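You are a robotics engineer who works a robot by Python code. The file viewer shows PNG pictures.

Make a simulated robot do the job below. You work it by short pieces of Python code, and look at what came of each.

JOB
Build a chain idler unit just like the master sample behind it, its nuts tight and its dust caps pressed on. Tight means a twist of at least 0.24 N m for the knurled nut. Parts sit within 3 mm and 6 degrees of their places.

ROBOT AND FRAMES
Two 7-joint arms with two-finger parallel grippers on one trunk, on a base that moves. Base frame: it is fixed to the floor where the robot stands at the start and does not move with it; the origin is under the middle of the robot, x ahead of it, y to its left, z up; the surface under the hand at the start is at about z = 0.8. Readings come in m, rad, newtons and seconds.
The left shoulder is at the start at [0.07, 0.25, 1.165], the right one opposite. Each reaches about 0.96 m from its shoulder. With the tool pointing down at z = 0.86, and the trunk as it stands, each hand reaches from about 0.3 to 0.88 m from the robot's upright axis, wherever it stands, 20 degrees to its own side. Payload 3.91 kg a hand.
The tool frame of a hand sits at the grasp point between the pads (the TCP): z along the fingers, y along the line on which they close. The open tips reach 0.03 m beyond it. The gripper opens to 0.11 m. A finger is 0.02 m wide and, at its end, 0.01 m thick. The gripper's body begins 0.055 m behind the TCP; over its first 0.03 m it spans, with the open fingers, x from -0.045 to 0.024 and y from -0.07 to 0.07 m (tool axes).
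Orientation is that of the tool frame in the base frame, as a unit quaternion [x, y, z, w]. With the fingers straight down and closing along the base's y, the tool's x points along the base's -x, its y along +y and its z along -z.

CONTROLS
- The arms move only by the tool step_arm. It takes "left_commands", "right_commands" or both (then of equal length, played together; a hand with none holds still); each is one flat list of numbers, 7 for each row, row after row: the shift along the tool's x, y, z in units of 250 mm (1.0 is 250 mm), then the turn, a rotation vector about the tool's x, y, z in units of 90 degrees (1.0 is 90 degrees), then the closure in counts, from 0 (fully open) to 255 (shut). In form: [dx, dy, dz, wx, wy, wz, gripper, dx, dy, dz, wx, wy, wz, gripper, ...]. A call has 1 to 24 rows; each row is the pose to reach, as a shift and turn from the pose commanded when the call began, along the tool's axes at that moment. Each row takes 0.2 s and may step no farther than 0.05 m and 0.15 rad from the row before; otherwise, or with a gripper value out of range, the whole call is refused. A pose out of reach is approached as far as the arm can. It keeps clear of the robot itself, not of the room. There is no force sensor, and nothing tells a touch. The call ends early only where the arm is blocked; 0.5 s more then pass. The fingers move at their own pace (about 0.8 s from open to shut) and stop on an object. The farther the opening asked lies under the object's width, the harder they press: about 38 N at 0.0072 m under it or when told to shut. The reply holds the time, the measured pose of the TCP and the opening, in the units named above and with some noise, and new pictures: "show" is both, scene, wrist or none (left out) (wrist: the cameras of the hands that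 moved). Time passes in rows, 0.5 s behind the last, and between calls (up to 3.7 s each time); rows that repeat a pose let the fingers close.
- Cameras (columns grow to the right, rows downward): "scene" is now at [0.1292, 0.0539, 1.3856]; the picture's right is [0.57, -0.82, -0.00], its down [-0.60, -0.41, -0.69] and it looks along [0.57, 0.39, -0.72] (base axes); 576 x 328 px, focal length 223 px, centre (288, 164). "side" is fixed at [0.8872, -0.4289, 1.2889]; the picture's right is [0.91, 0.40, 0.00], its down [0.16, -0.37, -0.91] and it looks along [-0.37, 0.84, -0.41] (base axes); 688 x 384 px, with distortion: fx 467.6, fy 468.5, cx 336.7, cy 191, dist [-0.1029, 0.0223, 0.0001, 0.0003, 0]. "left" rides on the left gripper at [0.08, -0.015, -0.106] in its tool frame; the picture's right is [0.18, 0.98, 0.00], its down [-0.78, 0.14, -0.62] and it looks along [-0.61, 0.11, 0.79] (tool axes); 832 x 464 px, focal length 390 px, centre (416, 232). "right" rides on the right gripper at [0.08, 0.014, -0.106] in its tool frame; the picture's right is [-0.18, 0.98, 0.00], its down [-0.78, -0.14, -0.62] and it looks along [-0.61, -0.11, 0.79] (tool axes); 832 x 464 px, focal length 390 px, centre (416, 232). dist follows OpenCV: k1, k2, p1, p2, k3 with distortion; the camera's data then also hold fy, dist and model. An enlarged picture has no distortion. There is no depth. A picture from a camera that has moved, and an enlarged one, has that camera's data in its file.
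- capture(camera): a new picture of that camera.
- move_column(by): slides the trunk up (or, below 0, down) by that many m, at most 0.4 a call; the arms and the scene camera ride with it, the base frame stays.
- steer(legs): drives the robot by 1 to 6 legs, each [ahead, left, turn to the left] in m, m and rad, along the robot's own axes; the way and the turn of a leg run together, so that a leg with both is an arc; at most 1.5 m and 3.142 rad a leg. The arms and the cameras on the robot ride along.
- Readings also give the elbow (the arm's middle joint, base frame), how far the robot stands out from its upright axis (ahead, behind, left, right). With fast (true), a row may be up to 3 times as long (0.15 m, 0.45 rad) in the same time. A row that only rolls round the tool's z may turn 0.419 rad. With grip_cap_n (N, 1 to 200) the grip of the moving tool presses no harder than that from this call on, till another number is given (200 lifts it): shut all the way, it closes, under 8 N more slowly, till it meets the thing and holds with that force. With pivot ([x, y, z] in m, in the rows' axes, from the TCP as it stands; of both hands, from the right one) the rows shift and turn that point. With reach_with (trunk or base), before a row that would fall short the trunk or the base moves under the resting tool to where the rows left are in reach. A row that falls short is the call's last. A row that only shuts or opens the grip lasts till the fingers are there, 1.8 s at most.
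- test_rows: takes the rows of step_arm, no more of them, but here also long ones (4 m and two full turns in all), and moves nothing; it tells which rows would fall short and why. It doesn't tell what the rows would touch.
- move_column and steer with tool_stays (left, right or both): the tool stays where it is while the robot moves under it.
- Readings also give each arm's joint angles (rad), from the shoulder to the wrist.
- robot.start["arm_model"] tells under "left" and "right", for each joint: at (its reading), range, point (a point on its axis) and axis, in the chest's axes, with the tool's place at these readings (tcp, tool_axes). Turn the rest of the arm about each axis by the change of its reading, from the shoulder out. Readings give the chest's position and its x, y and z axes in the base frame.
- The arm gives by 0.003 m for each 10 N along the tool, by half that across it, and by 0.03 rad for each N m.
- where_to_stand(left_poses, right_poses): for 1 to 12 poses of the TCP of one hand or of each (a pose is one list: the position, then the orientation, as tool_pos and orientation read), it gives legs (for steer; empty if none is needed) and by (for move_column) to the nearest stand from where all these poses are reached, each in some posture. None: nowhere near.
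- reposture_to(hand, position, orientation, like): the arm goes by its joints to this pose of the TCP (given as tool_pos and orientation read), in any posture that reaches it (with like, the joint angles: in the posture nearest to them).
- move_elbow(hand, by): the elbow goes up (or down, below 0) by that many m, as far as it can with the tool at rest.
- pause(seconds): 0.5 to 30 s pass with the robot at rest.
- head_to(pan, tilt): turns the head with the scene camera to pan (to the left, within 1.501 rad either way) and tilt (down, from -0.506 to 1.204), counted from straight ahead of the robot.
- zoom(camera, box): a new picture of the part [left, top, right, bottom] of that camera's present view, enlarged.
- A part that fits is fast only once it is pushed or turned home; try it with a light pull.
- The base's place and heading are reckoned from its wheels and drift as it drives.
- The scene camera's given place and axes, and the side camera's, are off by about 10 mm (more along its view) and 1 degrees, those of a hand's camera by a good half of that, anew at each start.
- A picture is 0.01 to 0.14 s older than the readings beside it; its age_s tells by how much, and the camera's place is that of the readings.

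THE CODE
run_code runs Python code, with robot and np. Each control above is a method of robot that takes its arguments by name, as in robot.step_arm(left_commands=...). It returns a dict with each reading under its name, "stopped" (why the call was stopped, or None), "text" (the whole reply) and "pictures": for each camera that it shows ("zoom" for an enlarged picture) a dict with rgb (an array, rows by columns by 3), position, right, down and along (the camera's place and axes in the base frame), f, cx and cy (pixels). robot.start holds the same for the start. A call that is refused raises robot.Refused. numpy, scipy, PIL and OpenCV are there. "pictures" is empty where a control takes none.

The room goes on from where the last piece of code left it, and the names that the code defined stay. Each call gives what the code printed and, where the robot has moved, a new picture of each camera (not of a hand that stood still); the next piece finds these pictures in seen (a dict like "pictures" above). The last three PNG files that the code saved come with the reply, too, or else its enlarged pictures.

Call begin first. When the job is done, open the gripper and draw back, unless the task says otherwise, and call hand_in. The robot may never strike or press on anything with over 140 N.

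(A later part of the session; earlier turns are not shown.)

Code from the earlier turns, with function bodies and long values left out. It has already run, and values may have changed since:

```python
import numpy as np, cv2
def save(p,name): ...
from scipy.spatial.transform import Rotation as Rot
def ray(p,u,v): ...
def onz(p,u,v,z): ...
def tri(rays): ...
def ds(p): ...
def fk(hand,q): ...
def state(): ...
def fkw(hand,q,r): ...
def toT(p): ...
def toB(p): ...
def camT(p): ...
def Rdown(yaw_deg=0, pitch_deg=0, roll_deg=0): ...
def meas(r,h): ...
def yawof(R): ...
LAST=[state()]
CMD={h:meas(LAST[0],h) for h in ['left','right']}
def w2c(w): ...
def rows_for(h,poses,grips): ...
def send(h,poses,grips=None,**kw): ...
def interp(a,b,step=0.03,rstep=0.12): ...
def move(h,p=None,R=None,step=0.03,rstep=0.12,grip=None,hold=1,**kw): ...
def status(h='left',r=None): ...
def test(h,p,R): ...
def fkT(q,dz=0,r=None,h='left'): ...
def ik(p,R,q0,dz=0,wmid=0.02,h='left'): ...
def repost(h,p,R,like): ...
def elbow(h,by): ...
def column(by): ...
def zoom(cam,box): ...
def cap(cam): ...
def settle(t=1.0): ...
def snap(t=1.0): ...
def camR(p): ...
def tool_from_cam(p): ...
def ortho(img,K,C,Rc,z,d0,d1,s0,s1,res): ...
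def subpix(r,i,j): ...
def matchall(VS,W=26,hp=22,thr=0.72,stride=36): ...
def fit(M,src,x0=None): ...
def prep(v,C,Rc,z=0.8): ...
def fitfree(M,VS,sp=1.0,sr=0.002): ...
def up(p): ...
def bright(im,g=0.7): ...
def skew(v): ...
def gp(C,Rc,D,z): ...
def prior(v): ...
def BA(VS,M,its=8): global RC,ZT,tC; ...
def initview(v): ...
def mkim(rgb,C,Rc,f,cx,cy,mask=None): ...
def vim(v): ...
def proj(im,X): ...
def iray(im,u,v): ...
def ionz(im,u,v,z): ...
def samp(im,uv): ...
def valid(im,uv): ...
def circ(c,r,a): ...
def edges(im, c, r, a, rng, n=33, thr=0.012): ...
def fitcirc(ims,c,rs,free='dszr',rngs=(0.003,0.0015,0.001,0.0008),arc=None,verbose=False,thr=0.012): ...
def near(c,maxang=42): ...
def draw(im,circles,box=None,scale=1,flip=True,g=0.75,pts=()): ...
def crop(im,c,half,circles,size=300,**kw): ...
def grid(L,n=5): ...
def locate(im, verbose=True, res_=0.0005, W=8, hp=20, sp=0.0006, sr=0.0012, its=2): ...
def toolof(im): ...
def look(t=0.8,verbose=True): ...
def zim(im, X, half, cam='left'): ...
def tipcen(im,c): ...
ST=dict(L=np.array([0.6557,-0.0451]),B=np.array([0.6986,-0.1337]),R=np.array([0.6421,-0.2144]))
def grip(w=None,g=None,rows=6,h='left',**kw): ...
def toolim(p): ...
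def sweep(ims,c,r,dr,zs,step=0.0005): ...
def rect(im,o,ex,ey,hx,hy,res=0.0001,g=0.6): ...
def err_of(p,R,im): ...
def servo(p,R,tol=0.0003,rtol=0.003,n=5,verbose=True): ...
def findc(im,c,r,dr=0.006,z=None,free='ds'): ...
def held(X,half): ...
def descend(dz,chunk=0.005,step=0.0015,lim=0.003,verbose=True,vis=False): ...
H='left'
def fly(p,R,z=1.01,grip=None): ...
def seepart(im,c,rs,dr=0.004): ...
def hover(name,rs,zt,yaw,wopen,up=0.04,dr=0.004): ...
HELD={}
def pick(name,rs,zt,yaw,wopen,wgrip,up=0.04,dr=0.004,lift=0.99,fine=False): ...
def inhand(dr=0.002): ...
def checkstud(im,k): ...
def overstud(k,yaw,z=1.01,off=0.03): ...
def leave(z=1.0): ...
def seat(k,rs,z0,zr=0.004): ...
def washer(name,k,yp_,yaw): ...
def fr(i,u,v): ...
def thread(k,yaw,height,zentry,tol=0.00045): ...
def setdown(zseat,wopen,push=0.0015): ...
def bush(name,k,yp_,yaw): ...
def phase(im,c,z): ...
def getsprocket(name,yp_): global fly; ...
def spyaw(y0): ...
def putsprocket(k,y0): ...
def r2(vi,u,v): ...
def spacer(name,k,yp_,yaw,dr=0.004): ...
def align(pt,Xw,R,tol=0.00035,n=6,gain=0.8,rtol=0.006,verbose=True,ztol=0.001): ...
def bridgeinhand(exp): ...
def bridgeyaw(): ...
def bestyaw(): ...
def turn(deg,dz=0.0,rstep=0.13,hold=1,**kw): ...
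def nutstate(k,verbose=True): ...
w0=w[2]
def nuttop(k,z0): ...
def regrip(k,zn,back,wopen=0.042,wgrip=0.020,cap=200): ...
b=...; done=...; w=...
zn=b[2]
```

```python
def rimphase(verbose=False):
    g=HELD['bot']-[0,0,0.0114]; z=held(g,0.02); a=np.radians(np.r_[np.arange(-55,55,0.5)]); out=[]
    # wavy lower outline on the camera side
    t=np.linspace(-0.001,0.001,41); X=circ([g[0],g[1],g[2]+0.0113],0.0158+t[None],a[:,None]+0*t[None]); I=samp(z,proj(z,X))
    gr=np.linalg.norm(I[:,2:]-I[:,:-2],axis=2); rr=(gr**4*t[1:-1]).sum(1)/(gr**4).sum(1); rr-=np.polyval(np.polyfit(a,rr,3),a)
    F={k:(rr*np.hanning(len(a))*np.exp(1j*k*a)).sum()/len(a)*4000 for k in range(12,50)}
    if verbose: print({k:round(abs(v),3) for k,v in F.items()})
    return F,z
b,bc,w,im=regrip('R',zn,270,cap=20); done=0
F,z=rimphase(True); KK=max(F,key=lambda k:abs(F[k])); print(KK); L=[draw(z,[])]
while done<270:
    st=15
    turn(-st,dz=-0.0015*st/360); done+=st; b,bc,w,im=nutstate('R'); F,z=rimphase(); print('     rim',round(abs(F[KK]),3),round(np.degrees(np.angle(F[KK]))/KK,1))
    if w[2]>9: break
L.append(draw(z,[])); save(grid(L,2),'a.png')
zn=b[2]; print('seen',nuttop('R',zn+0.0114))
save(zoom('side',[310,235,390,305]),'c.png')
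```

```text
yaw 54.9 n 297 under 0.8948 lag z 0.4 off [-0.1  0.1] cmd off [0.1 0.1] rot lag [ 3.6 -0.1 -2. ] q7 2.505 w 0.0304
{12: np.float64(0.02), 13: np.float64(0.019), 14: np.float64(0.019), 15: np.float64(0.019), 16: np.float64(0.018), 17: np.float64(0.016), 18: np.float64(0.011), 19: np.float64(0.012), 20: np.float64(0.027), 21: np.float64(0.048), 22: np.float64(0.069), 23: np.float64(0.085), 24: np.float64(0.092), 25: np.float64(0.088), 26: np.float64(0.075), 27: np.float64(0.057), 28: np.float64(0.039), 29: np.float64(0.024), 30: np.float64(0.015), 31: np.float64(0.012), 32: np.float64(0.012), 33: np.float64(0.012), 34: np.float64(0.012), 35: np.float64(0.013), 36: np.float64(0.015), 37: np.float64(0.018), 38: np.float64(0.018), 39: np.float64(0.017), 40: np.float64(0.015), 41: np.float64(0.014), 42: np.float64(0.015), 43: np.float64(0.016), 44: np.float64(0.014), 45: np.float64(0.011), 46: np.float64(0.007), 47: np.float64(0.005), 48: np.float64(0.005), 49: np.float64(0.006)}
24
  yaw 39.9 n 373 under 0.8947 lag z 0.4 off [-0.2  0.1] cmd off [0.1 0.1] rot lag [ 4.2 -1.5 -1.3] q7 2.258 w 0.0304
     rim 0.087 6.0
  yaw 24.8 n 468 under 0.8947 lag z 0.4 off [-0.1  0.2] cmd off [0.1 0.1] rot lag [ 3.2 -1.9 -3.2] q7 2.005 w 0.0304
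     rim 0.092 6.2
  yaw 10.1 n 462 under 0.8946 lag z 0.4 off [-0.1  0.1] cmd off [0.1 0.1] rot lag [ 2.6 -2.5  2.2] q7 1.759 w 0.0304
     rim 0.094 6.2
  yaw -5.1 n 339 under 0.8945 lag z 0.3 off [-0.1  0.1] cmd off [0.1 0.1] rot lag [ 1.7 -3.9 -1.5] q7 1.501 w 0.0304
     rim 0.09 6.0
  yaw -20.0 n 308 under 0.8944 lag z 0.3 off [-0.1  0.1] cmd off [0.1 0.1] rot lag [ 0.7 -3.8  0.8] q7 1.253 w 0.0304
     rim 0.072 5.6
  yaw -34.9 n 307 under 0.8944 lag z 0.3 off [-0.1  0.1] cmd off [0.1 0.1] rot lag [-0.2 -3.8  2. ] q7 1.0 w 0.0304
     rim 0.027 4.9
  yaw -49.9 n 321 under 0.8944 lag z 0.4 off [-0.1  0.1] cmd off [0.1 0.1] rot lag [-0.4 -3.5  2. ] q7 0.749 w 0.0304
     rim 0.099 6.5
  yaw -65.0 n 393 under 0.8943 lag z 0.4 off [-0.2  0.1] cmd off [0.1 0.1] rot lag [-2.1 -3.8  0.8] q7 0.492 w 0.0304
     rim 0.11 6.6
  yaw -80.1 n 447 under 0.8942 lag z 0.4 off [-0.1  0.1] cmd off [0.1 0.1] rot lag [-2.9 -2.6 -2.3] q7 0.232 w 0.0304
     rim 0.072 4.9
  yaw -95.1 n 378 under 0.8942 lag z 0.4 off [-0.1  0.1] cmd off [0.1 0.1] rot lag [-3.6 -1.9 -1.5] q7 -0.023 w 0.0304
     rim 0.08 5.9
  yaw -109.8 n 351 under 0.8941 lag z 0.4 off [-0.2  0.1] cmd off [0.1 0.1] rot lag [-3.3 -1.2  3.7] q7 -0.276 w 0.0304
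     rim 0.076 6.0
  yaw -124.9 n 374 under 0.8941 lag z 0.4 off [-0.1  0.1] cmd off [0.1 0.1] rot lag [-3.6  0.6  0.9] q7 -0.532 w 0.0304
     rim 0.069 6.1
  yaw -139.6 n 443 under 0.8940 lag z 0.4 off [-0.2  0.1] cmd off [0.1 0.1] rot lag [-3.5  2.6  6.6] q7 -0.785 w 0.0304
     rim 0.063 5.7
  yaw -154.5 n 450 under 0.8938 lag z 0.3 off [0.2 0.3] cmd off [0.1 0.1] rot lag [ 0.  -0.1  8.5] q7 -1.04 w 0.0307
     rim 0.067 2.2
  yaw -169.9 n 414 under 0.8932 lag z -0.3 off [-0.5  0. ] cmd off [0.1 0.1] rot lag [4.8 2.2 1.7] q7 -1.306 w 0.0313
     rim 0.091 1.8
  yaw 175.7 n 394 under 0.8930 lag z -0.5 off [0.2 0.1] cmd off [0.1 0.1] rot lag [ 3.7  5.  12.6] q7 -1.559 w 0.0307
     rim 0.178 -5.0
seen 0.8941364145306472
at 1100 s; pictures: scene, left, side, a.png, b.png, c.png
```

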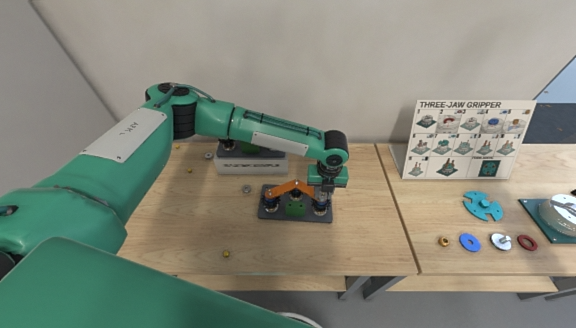

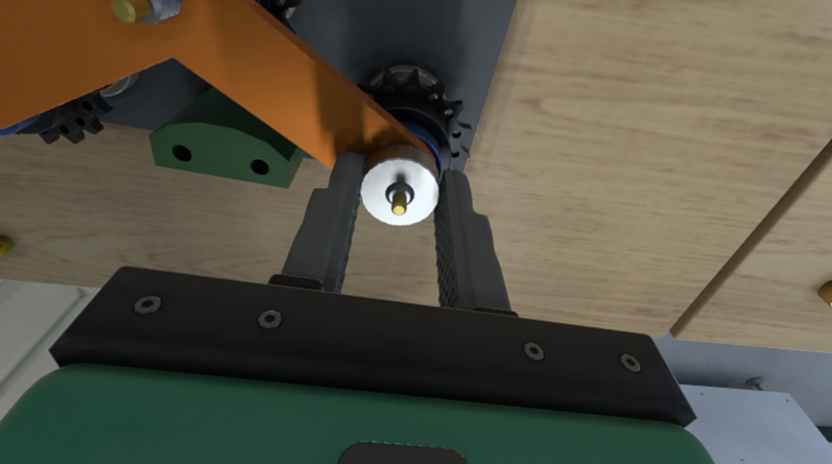

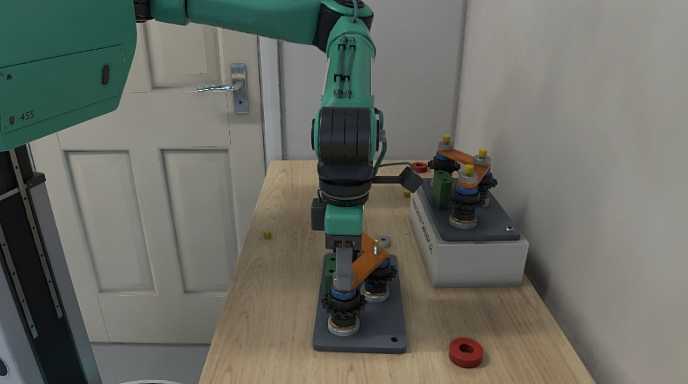

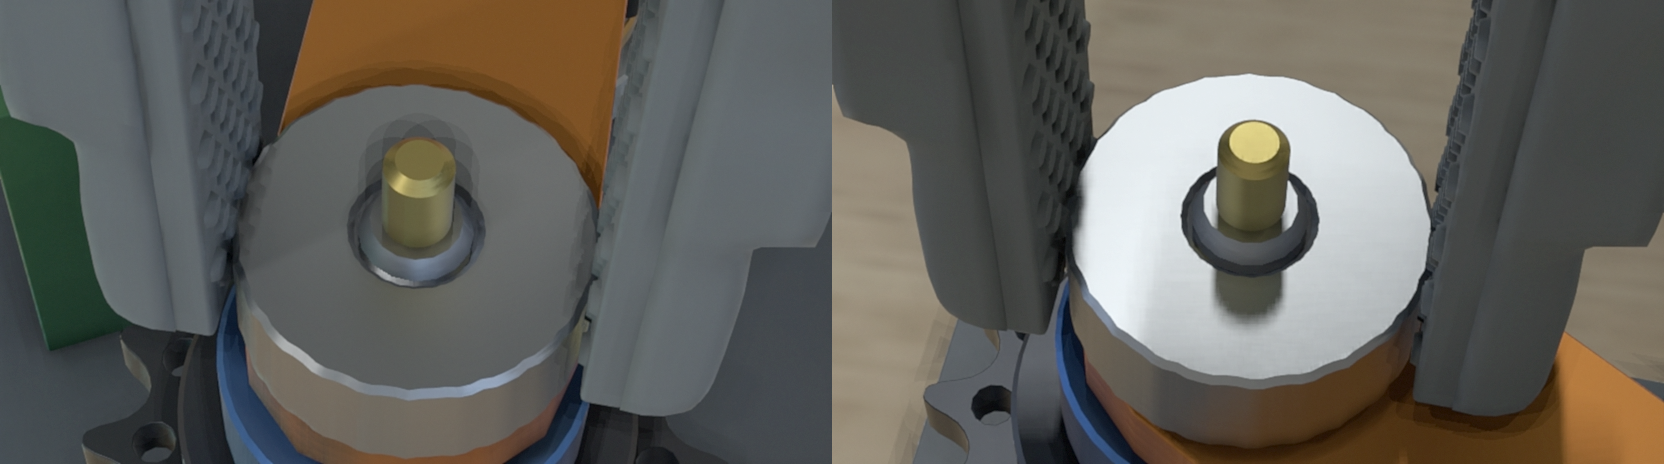

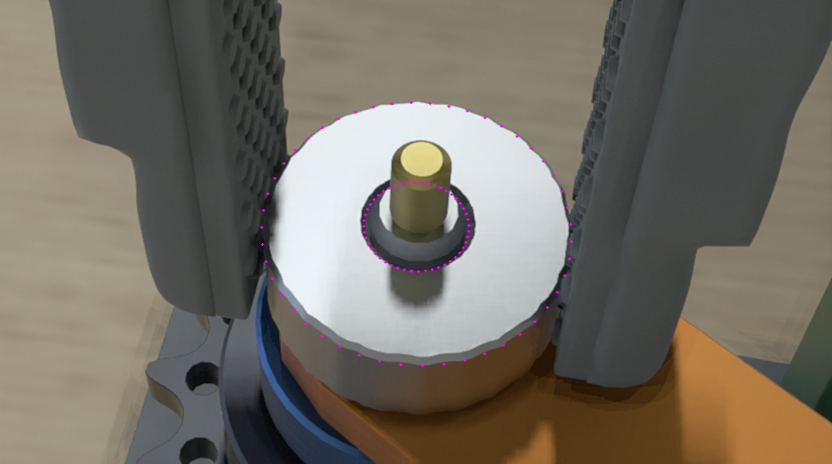

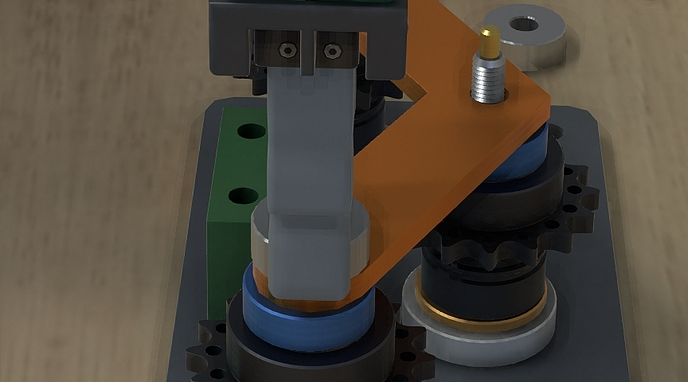

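```python
def tighten(k,back,n=8,st=2.0):
    b,bc,w,im=regrip(k,0.8941,back,cap=200)
    F,z=rimphase(); print('     rim',round(abs(F[24]),3),round(np.degrees(np.angle(F[24]))/24,1)); lags=[]
    for i in range(n):
        turn(-st); b,bc,w,im=nutstate(k); F,z=rimphase(); print('     rim',round(abs(F[24]),3),round(np.degrees(np.angle(F[24]))/24,1)); lags.append(w[2])
    y1=yawof(toolof(im)[1]); grip(0.042,rows=4); b,bc,w2,im=nutstate(k); sb=np.radians(y1-yawof(toolof(im)[1]))
    print('  peak lag',max(lags),'spring-back mrad %.1f -> %.2f N m'%(sb*1000,sb/0.03))
tighten('R',135)
print('seen',nuttop('R',0.9055))
```

```text
yaw -49.9 n 317 under 0.8941 lag z -0.2 off [-0. -0.] cmd off [-0.1 -0.1] rot lag [ 1.4 -2.3  1.4] q7 0.745 w 0.0308
     rim 0.06 4.5
  yaw -51.5 n 320 under 0.8941 lag z -0.2 off [-0.2  0.1] cmd off [-0.1 -0.1] rot lag [ 3.1 -1.4  9. ] q7 0.719 w 0.0308
     rim 0.076 1.1
  yaw -53.7 n 330 under 0.8942 lag z -0.1 off [-0.  -0.1] cmd off [-0.1 -0.1] rot lag [4.7 0.7 5. ] q7 0.677 w 0.0307
     rim 0.073 0.6
  yaw -55.7 n 336 under 0.8941 lag z -0.2 off [ 0.2 -0.5] cmd off [-0.1 -0.1] rot lag [2.1 5.  5.1] q7 0.646 w 0.0305
     rim 0.086 2.1
  yaw -57.7 n 347 under 0.8941 lag z -0.2 off [ 0.3 -0.7] cmd off [-0.1 -0.1] rot lag [3.7 0.  4.5] q7 0.614 w 0.0304
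     rim 0.109 5.4
  yaw -59.8 n 361 under 0.8941 lag z -0.2 off [ 0.2 -0.6] cmd off [-0.1 -0.1] rot lag [-0.1 -1.3  3.8] q7 0.581 w 0.0303
     rim 0.084 3.9
  yaw -61.4 n 369 under 0.8942 lag z -0.1 off [ 0.4 -0.9] cmd off [-0.1 -0.1] rot lag [ 1.8  0.4 10.5] q7 0.55 w 0.0304
     rim 0.06 -5.2
  yaw -63.4 n 374 under 0.8942 lag z -0.2 off [ 0.2 -0.6] cmd off [-0.1 -0.1] rot lag [ 1.   1.2 11. ] q7 0.517 w 0.0304
     rim 0.127 4.0
  yaw -65.3 n 388 under 0.8942 lag z -0.1 off [ 0.1 -0.5] cmd off [-0.1 -0.1] rot lag [ 1.3  2.1 12. ] q7 0.483 w 0.0304
     rim 0.073 4.3
  yaw -65.9 n 371 under 0.8943 lag z 0.0 off [-0.1  0.3] cmd off [-0.1 -0.1] rot lag [2.1 2.9 2.6] q7 0.475 w 0.042
  peak lag 12.03666950405427 spring-back mrad 9.5 -> 0.32 N m
seen 0.8936488781707175
at 1121 s; pictures: scene, left, side, b.png
```

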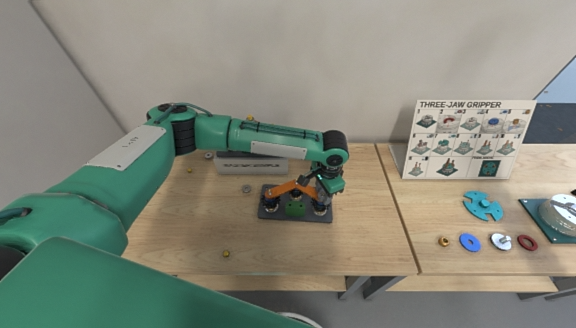

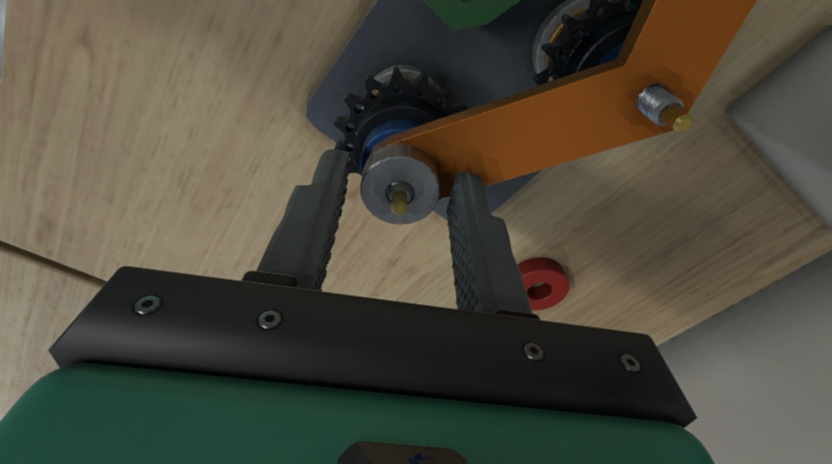

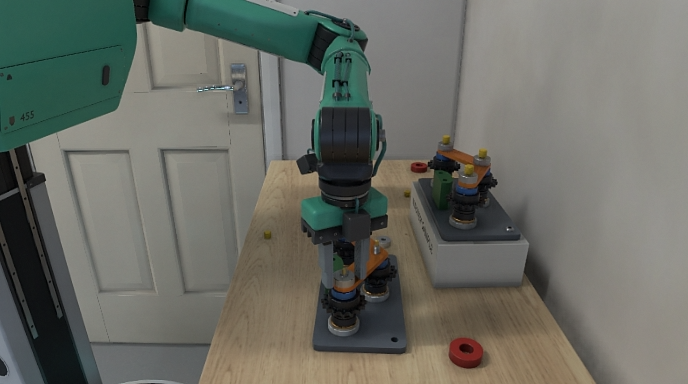

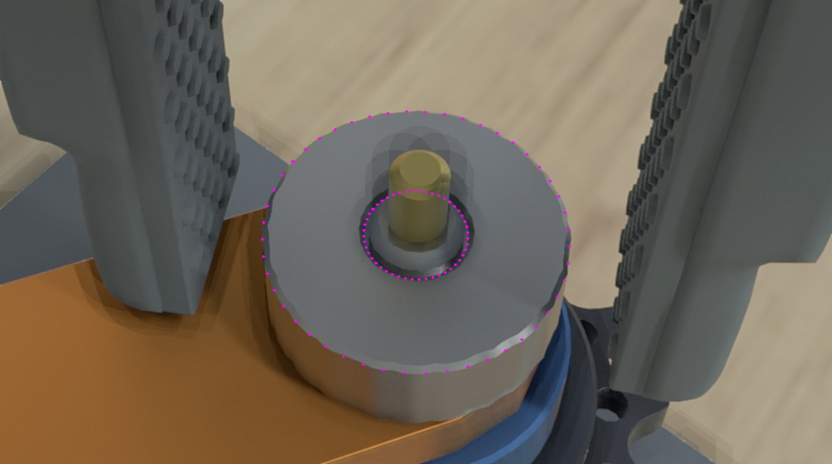

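```python
def wphase(k,zt=0.9060):
    im=look(0.5,verbose=False); c=np.r_[ST[k],zt]; z=zim(im,c,0.02)
    a=np.linspace(0,2*np.pi,720,endpoint=False); t=np.linspace(-0.0012,0.0012,49)
    I=samp(z,proj(z,circ(c,0.0155+t[None],a[:,None]+0*t[None])))
    # first strong edge going outward from the flat top
    d=np.linalg.norm(I-I[:,:4].mean(1,keepdims=True),axis=2); thr=np.maximum(0.5*d.max(1,keepdims=True),1e-3); rr=t[np.argmax(d>thr,1)]
    from scipy.ndimage import uniform_filter1d
    rr=np.clip(rr-uniform_filter1d(rr,30,mode='wrap'),-0.00015,0.00015); Fq=(rr*np.exp(1j*24*a)).mean()*2000
    ph=np.degrees(np.angle(Fq))/24; print('  knurl phase %.2f deg (period 15), strength %.3f'%(ph,abs(Fq)))
    return ph,rect(z,c,np.array([0,-1.,0]),np.array([1.,0,0]),0.02,0.02,res=0.00005)
def lagnow():
    r=LAST[0]; return Rot.from_matrix(meas(r,H)[1]@CMD[H][1].T).as_rotvec()[2]*1000
ph0,I0=wphase('R'); R0_=CMD[H][1].copy(); y0=yawof(R0_)
move(H,CMD[H][0]-[0,0,0.0005]); print(grip(g=255,rows=6,grip_cap_n=200))
for i in range(4):
    turn(-10,rstep=0.06,hold=0); l=lagnow(); b,bc,w,im=nutstate('R'); print('   lag at reply',round(l,1))
y1=yawof(toolof(im)[1]); grip(0.042,rows=4); b,bc,w2,im=nutstate('R'); print('spring-back',np.radians(y1-yawof(toolof(im)[1]))*1000)
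turn(40); ph1,I1=wphase('R'); save(np.hstack([I0,I1]),'a.png')
```

```text
knurl phase 3.70 deg (period 15), strength 0.057
0.0301
  yaw -75.3 n 433 under 0.8943 lag z 0.5 off [-0.1 -0.1] cmd off [-0.1 -0.1] rot lag [ 1.   4.2 12.7] q7 0.311 w 0.0301
   lag at reply 18.1
  yaw -85.4 n 426 under 0.8943 lag z 0.5 off [-0.1 -0.3] cmd off [-0.1 -0.1] rot lag [3.1 2.6 9.9] q7 0.138 w 0.0305
   lag at reply 15.4
  yaw -95.4 n 380 under 0.8942 lag z 0.4 off [-0.1  0.3] cmd off [-0.1 -0.1] rot lag [ 1.6 -1.  10.5] q7 -0.028 w 0.0306
   lag at reply 14.6
  yaw -105.3 n 340 under 0.8942 lag z 0.4 off [-0.   0.7] cmd off [-0.1 -0.1] rot lag [ 4.4  2.5 12.3] q7 -0.202 w 0.031
   lag at reply 13.4
  yaw -105.8 n 321 under 0.8943 lag z 0.5 off [0.7 0.5] cmd off [-0.1 -0.1] rot lag [5.1 3.2 3.4] q7 -0.213 w 0.0418
spring-back 8.886807903658985
  knurl phase -6.45 deg (period 15), strength 0.077
at 1133 s; pictures: scene, side, a.png
```

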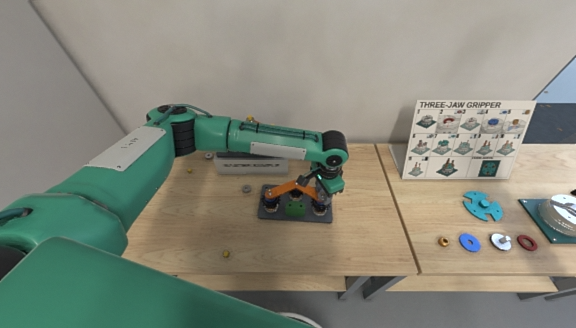

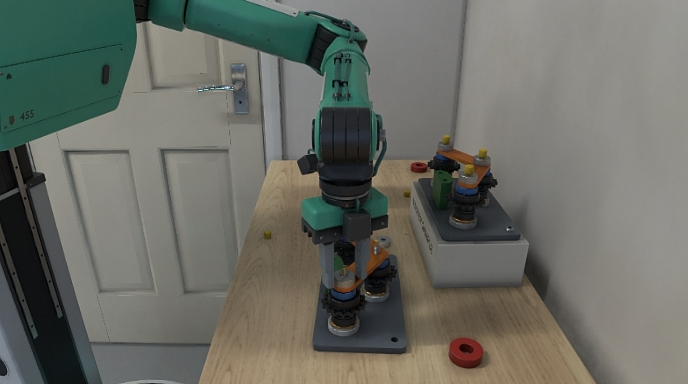

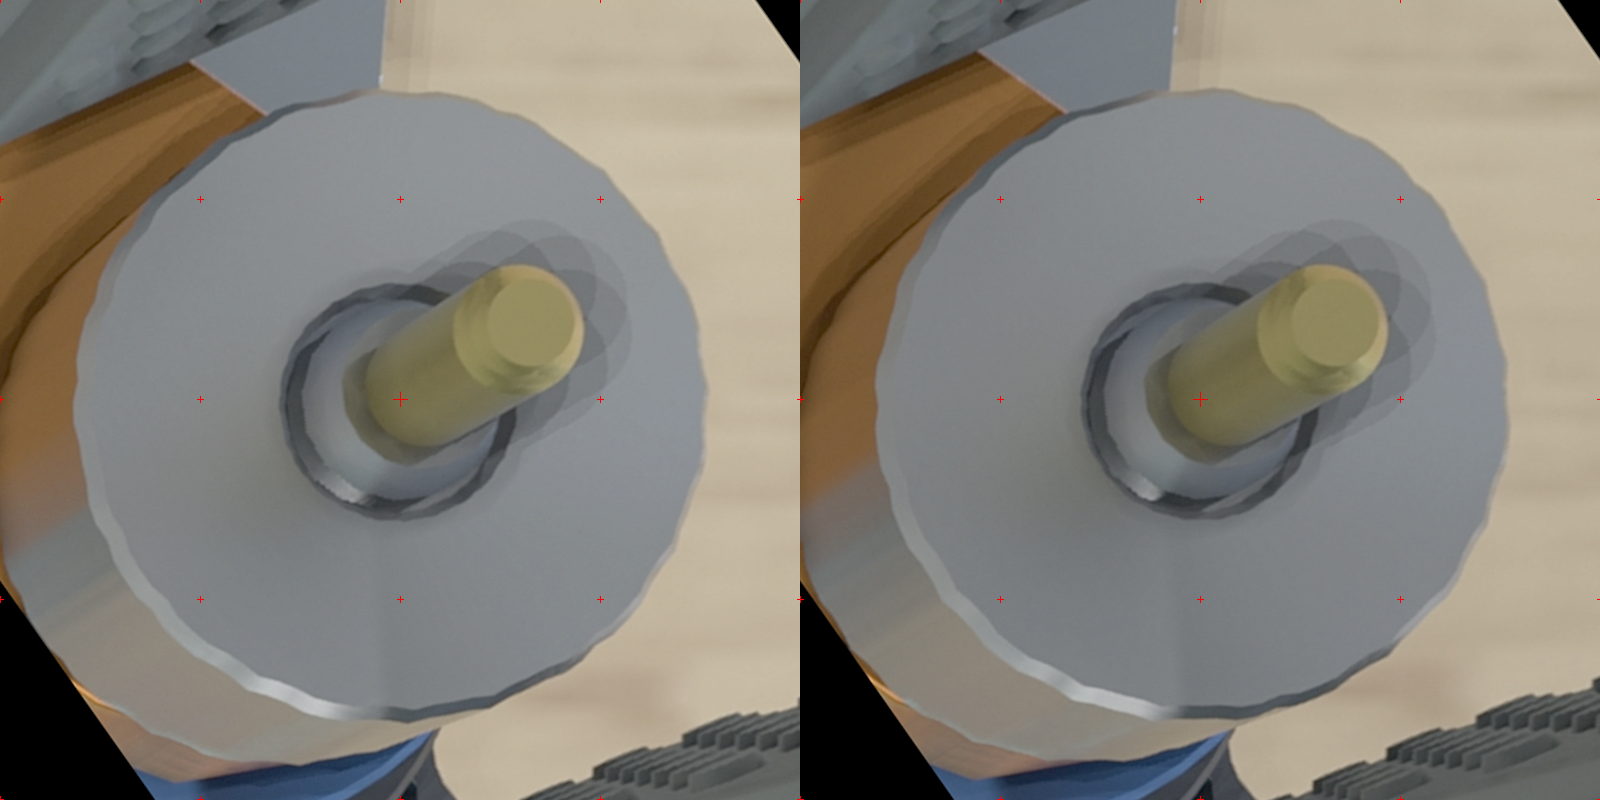

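```python
def nudge(k,deg):
    print('  w',grip(g=255,rows=5))
    turn(-deg,rstep=0.06,hold=0); l=lagnow(); b,bc,w,im=nutstate(k,False); y1=yawof(toolof(im)[1]); ww=LAST[0]['left_grip_width']
    grip(0.042,rows=4); b,bc,w2,im=nutstate(k,False); print('  lag at reply %.1f, later %.1f, free %.1f mrad; w %.4f'%(l,w[2],w2[2],ww))
    turn(deg); return wphase(k)[0]
for i in range(5): nudge('R',6)
```

```text
w 0.0308
  lag at reply 18.1, later 15.0, free -3.2 mrad; w 0.0307
  knurl phase -7.08 deg (period 15), strength 0.070
  w 0.0308
  lag at reply 18.1, later 16.0, free -2.1 mrad; w 0.0309
  knurl phase -7.04 deg (period 15), strength 0.071
  w 0.0308
  lag at reply 16.3, later 13.9, free 0.4 mrad; w 0.0310
  knurl phase -7.32 deg (period 15), strength 0.070
  w 0.0308
  lag at reply 16.3, later 12.1, free -0.3 mrad; w 0.0309
  knurl phase 7.46 deg (period 15), strength 0.071
  w 0.0304
  lag at reply 16.3, later 15.6, free -2.6 mrad; w 0.0305
  knurl phase 7.11 deg (period 15), strength 0.068
at 1161 s; pictures: scene, side, 2862_zoom.png, 2863_zoom.png, 2864_zoom.png
```

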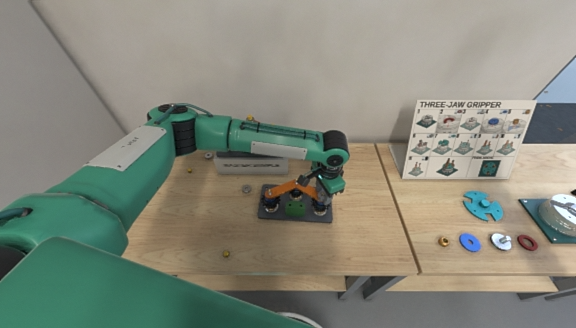

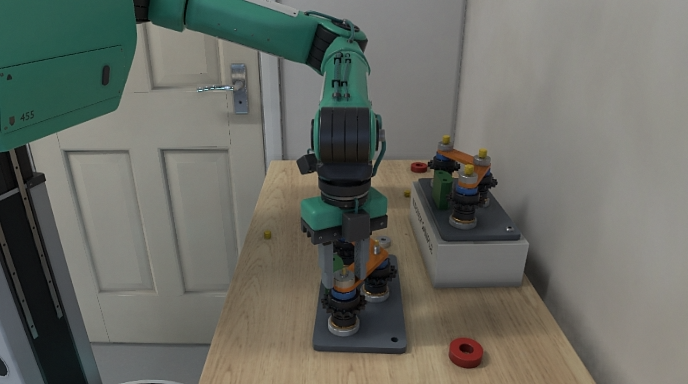

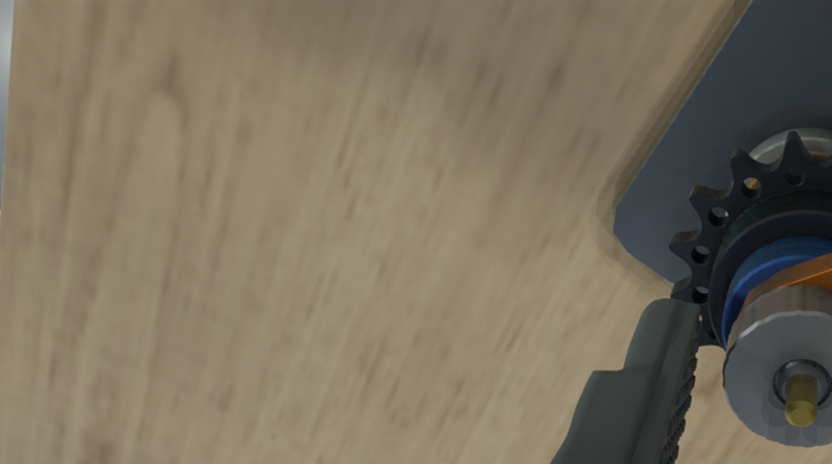

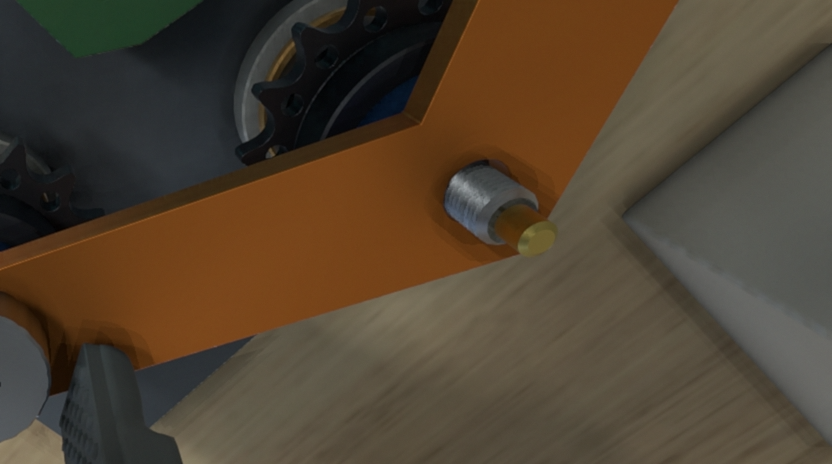

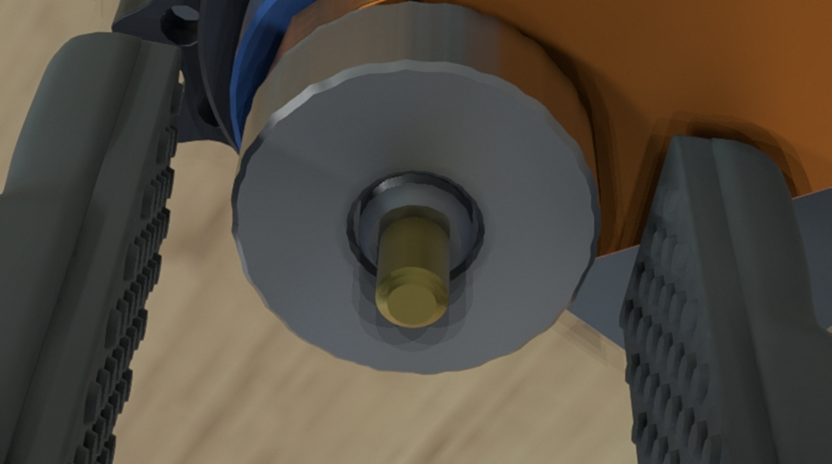

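```python
leave(); 
def startnut(k,y0=55):
    im=thread(k,y0,0.0114,0.921,tol=0.0008); bot=HELD['bot']
    assert descend(0.010,chunk=0.005,vis=True,lim=0.002)
    im=align(bot,np.r_[ST[k],0.910],Rdown(y0),tol=0.0004,n=6,gain=0.6)
    descend(0.015,chunk=0.0015,vis=True,lim=0.0016)
    b,bc,w,im=nutstate(k); z0=b[2]; assert 0.9005<b[2]<0.903,b
    for i in range(3):
        turn(-90,dz=-0.000375); b,bc,w,im=nutstate(k); assert w[2]<12
    assert z0-b[2]>0.0007
    return b[2]
def rundown(k,zn):
    while True:
        b,bc,w,im=regrip(k,zn,270,cap=200); done=0
        while done<270:
            left=(b[2]-0.8941)/0.0015*360
            st=min(90 if left>130 else 30 if left>45 else 10,270-done)
            turn(-st,dz=-0.0015*st/360); done+=st; b,bc,w,im=nutstate(k)
            if w[2]>10 or b[2]<0.8939: return done
        zn=b[2]; zs=nuttop(k,zn+0.0114); print('underside',zn,'seen',zs); assert abs(zs-zn)<0.0006
move(H,[0.68,-0.02,1.01],Rdown(-10),step=0.035,grip=w2c(0.05))
pick('n1',[0.0159,0.0054],0.8335,-8,0.050,0.020,lift=1.0,fine=True)
move(H,[0.68,0.02,1.01],Rdown(20),step=0.035,hold=0)
zn=startnut('L'); status()
save(zoom('side',[310,195,390,265]),'c.png')
```

```text
left pos [0.734  0.0514 0.8724] yaw -8.0 err mm [-1.11 -0.61 -1.1 ] deg [0.18 0.19 0.05] w 0.0499 elb [0.568 0.365 1.185] q [ 1.1   0.92 -1.56  1.71  1.23 -1.26  1.  ]
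  locate n 183 med 0.1 dC [-0.02 -0.04  0.51] dR [ 0.5 -0.3  0.2]
  part at [0.7352 0.0522 0.8117] shift mm [0.08 0.11 0.  ] res 0.0724889499113951 n 143
  align n=94 err mm [ 0.28  0.39 -1.03] mrad [-2.8 -1.2 -1.1]
  align n=96 err mm [-0.08 -0.04  0.24] mrad [-2.3 -2.1 -0.8]
  part at [0.7352 0.0522 0.8117] shift mm [-0.04  0.02  0.  ] res 0.06992102795204055 n 137
  gripped w 0.0309 tcp [0.7356 0.0527 0.8338]
  in hand [ 0.1531 -0.0682 22.1046] expected [ 0.2095  0.     22.1046] res 0.08476281044716982 n 133 | free z [-0.2243 -0.0073 22.7044] w 0.0309
  locate n 324 med 0.08 dC [0.28 0.73 0.73] dR [ 1.2 -0.4  0.2]
  plate check [('tipL', [-0.14, 0.12]), ('h1', [0.17, -0.01])]
  in hand [ 0.1542 -0.0059 22.1046] expected [ 0.1531 -0.0682 22.1046] res 0.07081558909856259 n 137 | free z [-0.0817  0.0261 22.4797] w 0.0309
  align n=245 err mm [-0.2   0.73  1.17] mrad [-0.2 -0.4  3.4]
  align n=239 err mm [ 0.21 -0.16  0.06] mrad [-2.1 -0.1 -5.2]
  down [(np.float64(0.9498), [0.2, -0.2, 0.5]), (np.float64(0.9442), [-0.4, 0.5, -0.1])]
  align n=249 err mm [ 0.48 -0.5  -0.75] mrad [ 0.6 -2.1 -5.4]
  align n=225 err mm [-0.12 -0.41  0.12] mrad [-0.4 -2.3  3.9]
  align n=236 err mm [0.06 0.75 0.01] mrad [-0.7 -2.7  3.4]
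  align n=226 err mm [-0.36 -0.02 -0.32] mrad [-1.9 -3.7 -5.5]
  CONTACT [(np.float64(0.9429), [-0.2, -0.4, 0.8]), (np.float64(0.9412), [0.5, 0.4, 0.5]), (np.float64(0.9393), [0.1, 0.4, 0.1]), (np.float64(0.9386), [0.6, 0.1, 1.0]), (np.float64(0.9369), [0.3, 0.2, 0.8]), (np.float64(0.9352), [-0.1, -0.0, 0.5]), (np.float64(0.9352), [-0.1, 0.0, 2.0])]
  yaw 55.3 n 216 under 0.9017 lag z 2.0 off [-0.1  0.2] cmd off [0.1 0.1] rot lag [3.  3.9 0.6] q7 2.416 w 0.0307
  yaw -34.4 n 260 under 0.9014 lag z 2.1 off [0.1 0. ] cmd off [0.1 0.1] rot lag [4.2 1.7 6.1] q7 0.887 w 0.0307
  yaw -124.6 n 239 under 0.9009 lag z 2.0 off [-0.1  0. ] cmd off [0.1 0.1] rot lag [-4.4  4.6  2.1] q7 -0.663 w 0.0307
  yaw 145.4 n 349 under 0.9005 lag z 2.0 off [-0.1  0.2] cmd off [0.1 0.1] rot lag [1.9 1.2 3.6] q7 -2.208 w 0.0306
left pos [ 0.6562 -0.0453  0.9339] yaw 145.6 err mm [ 0.62 -0.37  1.86] deg [ 0.11 -0.06  0.37] w 0.0306 elb [0.621 0.3   1.261] q [ 1.44  0.76 -1.92  1.94  1.31 -1.2  -2.21]
at 1211 s; pictures: scene, left, side, a.png, b.png, c.png
```

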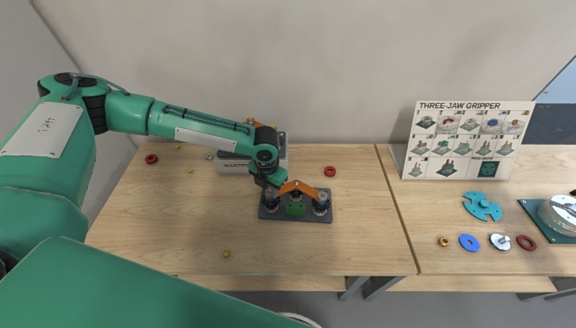

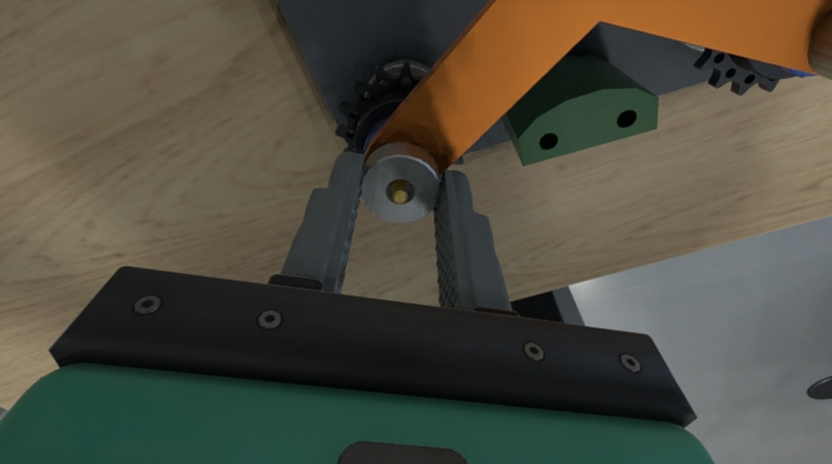

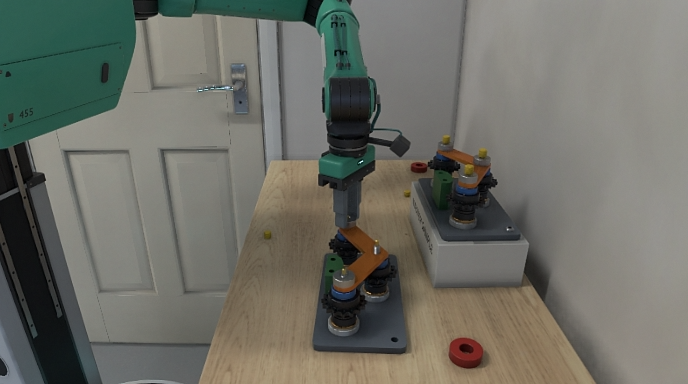

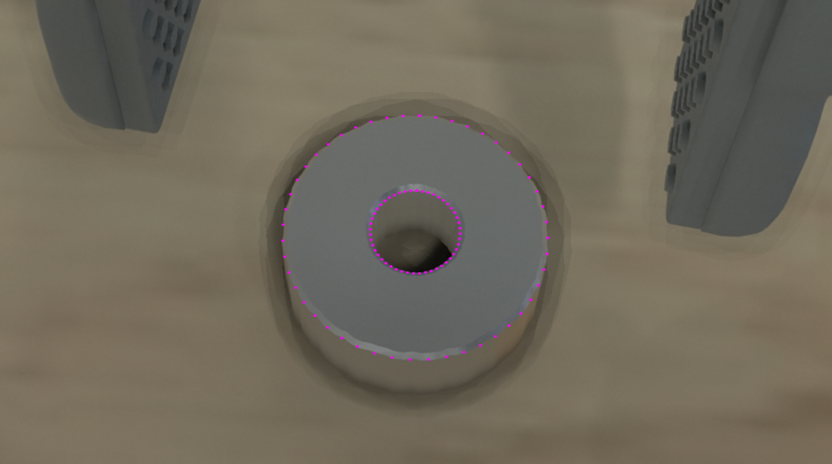

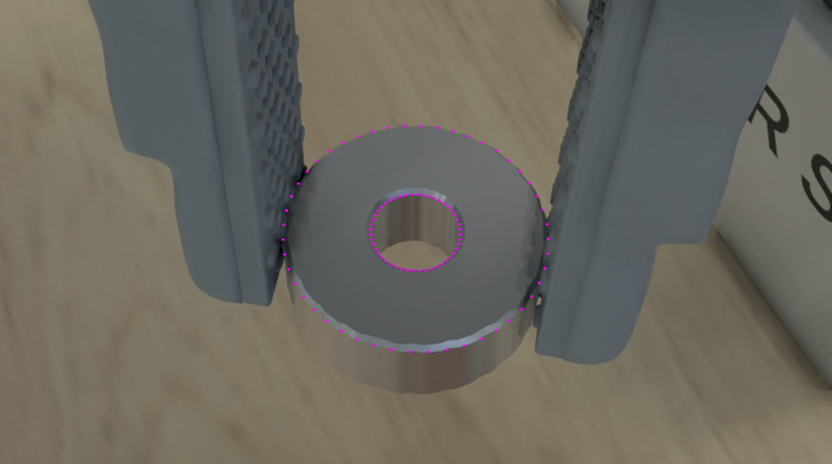

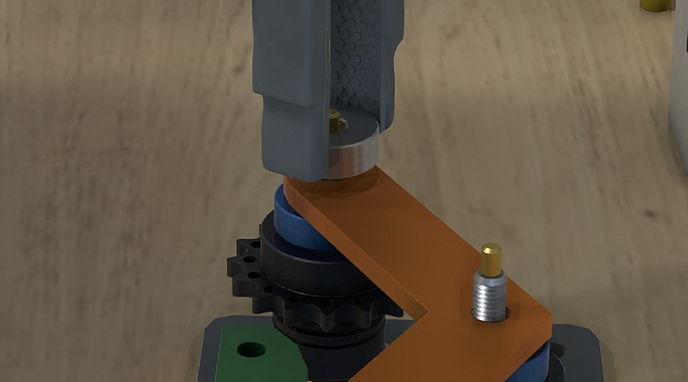

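```python
done=rundown('L',zn); print(done)
print('seen',nuttop('L',0.9055))
save(zoom('side',[310,195,390,265]),'c.png')
```

```text
yaw 55.3 n 214 under 0.9005 lag z 0.0 off [-0.1  0.1] cmd off [-0.  -0.1] rot lag [2.6 2.8 0.3] q7 2.423 w 0.0306
  yaw -34.8 n 243 under 0.9001 lag z -0.0 off [-0.1  0.2] cmd off [-0.  -0.1] rot lag [ 5.1  3.5 -0.3] q7 0.883 w 0.0306
  yaw -124.8 n 247 under 0.8997 lag z -0.0 off [0.  0.1] cmd off [-0.  -0.1] rot lag [ 0.8  0.2 -0.2] q7 -0.66 w 0.0306
  yaw 145.2 n 331 under 0.8993 lag z -0.1 off [0.  0.1] cmd off [-0.  -0.1] rot lag [ 5.5  4.7 -0.8] q7 -2.211 w 0.0306
underside 0.8993135879602195 seen 0.8994359641580942
  yaw 55.0 n 215 under 0.8993 lag z -0.3 off [-0.1  0. ] cmd off [ 0.1 -0.1] rot lag [ 5.1 -1.  -4.3] q7 2.423 w 0.0305
  yaw -35.0 n 244 under 0.8989 lag z -0.3 off [-0.2  0.4] cmd off [ 0.1 -0.1] rot lag [ 4.1  3.8 -4.4] q7 0.881 w 0.0303
  yaw -125.0 n 246 under 0.8985 lag z -0.3 off [0.2 0.4] cmd off [ 0.1 -0.1] rot lag [-0.3  1.7 -3.4] q7 -0.663 w 0.0303
  yaw 145.1 n 325 under 0.8982 lag z -0.3 off [ 0.1 -0. ] cmd off [ 0.1 -0.1] rot lag [ 3.   3.  -2.5] q7 -2.213 w 0.0305
underside 0.8981521941013727 seen 0.8985090024593914
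  yaw 55.3 n 221 under 0.8982 lag z 0.2 off [-0.2  0.1] cmd off [ 0.5 -0.1] rot lag [3.5 3.6 0.5] q7 2.423 w 0.0302
  yaw -35.0 n 257 under 0.8978 lag z 0.2 off [-0.1  0.3] cmd off [ 0.5 -0.1] rot lag [ 3.9  0.4 -4.2] q7 0.885 w 0.0301
  yaw -124.7 n 255 under 0.8974 lag z 0.2 off [0.1 0.1] cmd off [ 0.5 -0.1] rot lag [ 1.1 -4.2  1.8] q7 -0.656 w 0.0301
  yaw 145.1 n 293 under 0.8970 lag z 0.2 off [0.1 0.1] cmd off [ 0.5 -0.1] rot lag [-0.7 -1.  -2.3] q7 -2.211 w 0.0301
underside 0.897020609500902 seen 0.897186556036877
  yaw 55.5 n 223 under 0.8970 lag z -0.0 off [-0.1  0.1] cmd off [ 0.3 -0.4] rot lag [5.9 5.3 3.7] q7 2.426 w 0.0306
  yaw -35.0 n 243 under 0.8966 lag z -0.0 off [-0.   0.2] cmd off [ 0.3 -0.4] rot lag [ 4.7  1.6 -4. ] q7 0.881 w 0.0306
  yaw -125.0 n 231 under 0.8962 lag z -0.0 off [0.  0.2] cmd off [ 0.3 -0.4] rot lag [-1.  -1.8 -4.7] q7 -0.663 w 0.0302
  yaw 145.0 n 311 under 0.8959 lag z 0.0 off [-0.1  0.1] cmd off [ 0.3 -0.4] rot lag [ 2.3  3.1 -4.6] q7 -2.213 w 0.0302
underside 0.895906140989988 seen 0.8960111338226481
  yaw 55.0 n 208 under 0.8959 lag z 0.4 off [-0.1  0. ] cmd off [-0.3 -0.5] rot lag [ 3.3 -2.5 -3.6] q7 2.416 w 0.0302
  yaw -34.8 n 241 under 0.8955 lag z 0.4 off [-0.   0.2] cmd off [-0.3 -0.5] rot lag [-1.5 -3.7 -0.1] q7 0.888 w 0.0302
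  yaw -124.9 n 246 under 0.8951 lag z 0.4 off [0.1 0.1] cmd off [-0.3 -0.5] rot lag [ 2.  -5.9 -3.2] q7 -0.654 w 0.0302
  yaw 145.2 n 287 under 0.8948 lag z 0.4 off [0. 0.] cmd off [-0.3 -0.5] rot lag [-1.8  0.3 -0.7] q7 -2.208 w 0.0302
underside 0.8947760185900684 seen 0.89487730434642
  yaw 55.2 n 196 under 0.8948 lag z 0.5 off [-0.  0.] cmd off [ 0.  -0.1] rot lag [ 0.3  4.8 -0.5] q7 2.419 w 0.0304
  yaw -35.1 n 244 under 0.8944 lag z 0.5 off [-0.   0.2] cmd off [ 0.  -0.1] rot lag [-0.4 -3.7 -6.3] q7 0.874 w 0.0304
  yaw -65.0 n 252 under 0.8943 lag z 0.5 off [0.  0.1] cmd off [ 0.  -0.1] rot lag [-2.9 -1.1 -4.8] q7 0.365 w 0.0304
  yaw -74.8 n 214 under 0.8942 lag z 0.4 off [0.  0.1] cmd off [ 0.  -0.1] rot lag [ 3.8  0.5 -0.4] q7 0.197 w 0.0304
  yaw -84.8 n 212 under 0.8941 lag z 0.4 off [-0.1  0.2] cmd off [ 0.  -0.1] rot lag [ 2.7 -0.5 -0.5] q7 0.026 w 0.0304
  yaw -94.6 n 196 under 0.8941 lag z 0.4 off [0.  0.2] cmd off [ 0.  -0.1] rot lag [ 3.3 -1.5  2.1] q7 -0.14 w 0.0304
  yaw -104.7 n 179 under 0.8941 lag z 0.5 off [0.1 0.2] cmd off [ 0.  -0.1] rot lag [ 3.  -3.3  1.4] q7 -0.311 w 0.0304
  yaw -114.9 n 192 under 0.8941 lag z 0.5 off [0.1 0.1] cmd off [ 0.  -0.1] rot lag [ 4.  -4.6 -1.7] q7 -0.483 w 0.0304
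  yaw -124.4 n 236 under 0.8941 lag z 0.5 off [0.1 0.2] cmd off [ 0.  -0.1] rot lag [ 0.7 -1.8  6.1] q7 -0.649 w 0.0304
  yaw -134.4 n 253 under 0.8941 lag z 0.6 off [0.1 0.1] cmd off [ 0.  -0.1] rot lag [ 0.9 -1.2  5.7] q7 -0.822 w 0.0304
  yaw -144.3 n 272 under 0.8940 lag z 0.6 off [0.1 0.2] cmd off [ 0.  -0.1] rot lag [-0.3 -0.1  7.6] q7 -0.991 w 0.0304
  yaw -154.0 n 235 under 0.8940 lag z 0.6 off [0.1 0.1] cmd off [ 0.  -0.1] rot lag [-0.3  0.9 13.3] q7 -1.157 w 0.0304
210
seen 0.8935448445557109
at 1365 s; pictures: scene, left, side, b.png, c.png
```

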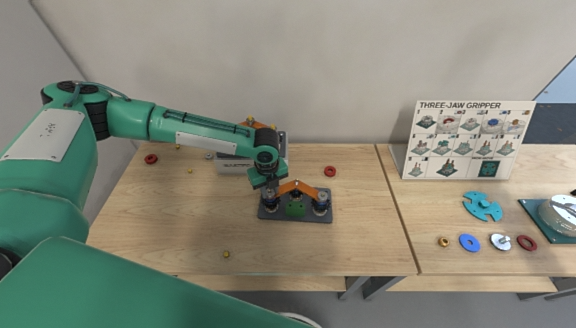

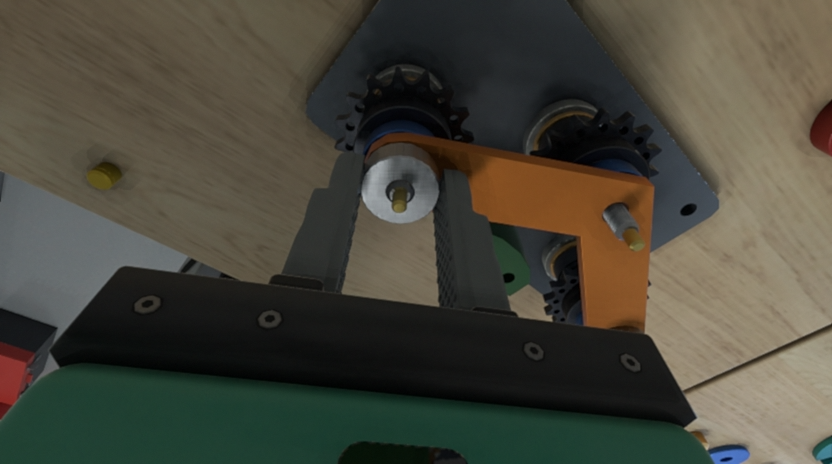

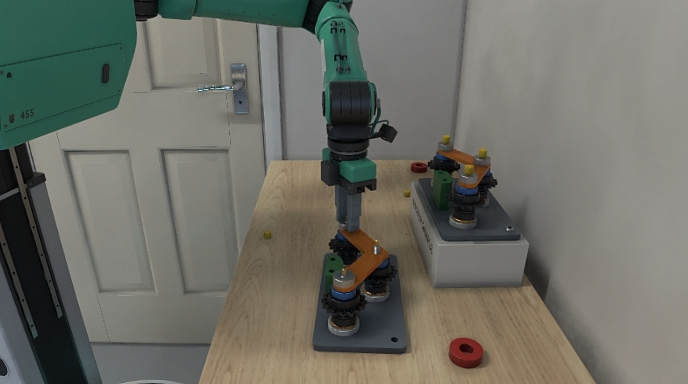

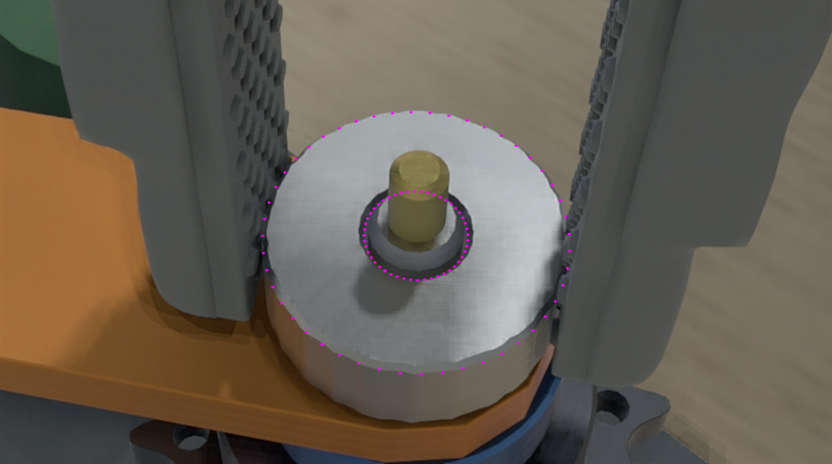

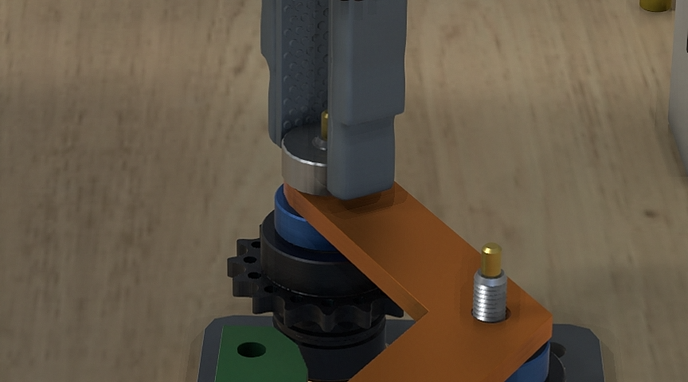

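```python
def finishnut(k):
    grip(0.042,rows=4); y=yawof(CMD[H][1]); y=y-360 if y>70 else y
    turn(-60-y); HELD['bot']=np.array([0,0,0.0335])
    align(HELD['bot'],np.r_[ST[k],0.8941],Rdown(-60),tol=0.0005,n=3,gain=0.6,rtol=0.008,verbose=False)
    ph=wphase(k)[0]; still=0
    for i in range(10):
        p_=nudge(k,6); d=(p_-ph+7.5)%15-7.5; ph=p_; print('   moved %.1f'%d)
        still=still+1 if abs(d)<1.2 else 0
        if still>=2: break
finishnut('L')
save(zoom('side',[310,195,390,265]),'c.png')
```

```text
knurl phase 5.81 deg (period 15), strength 0.049
  w 0.0305
  lag at reply 16.7, later 13.0, free 3.5 mrad; w 0.0304
  knurl phase 3.69 deg (period 15), strength 0.061
   moved -2.1
  w 0.0302
  lag at reply 14.1, later 9.0, free -0.6 mrad; w 0.0301
  knurl phase 3.48 deg (period 15), strength 0.063
   moved -0.2
  w 0.0304
  lag at reply 16.7, later 13.8, free -4.5 mrad; w 0.0299
  knurl phase 3.28 deg (period 15), strength 0.068
   moved -0.2
at 1388 s; pictures: scene, left, side, c.png
```

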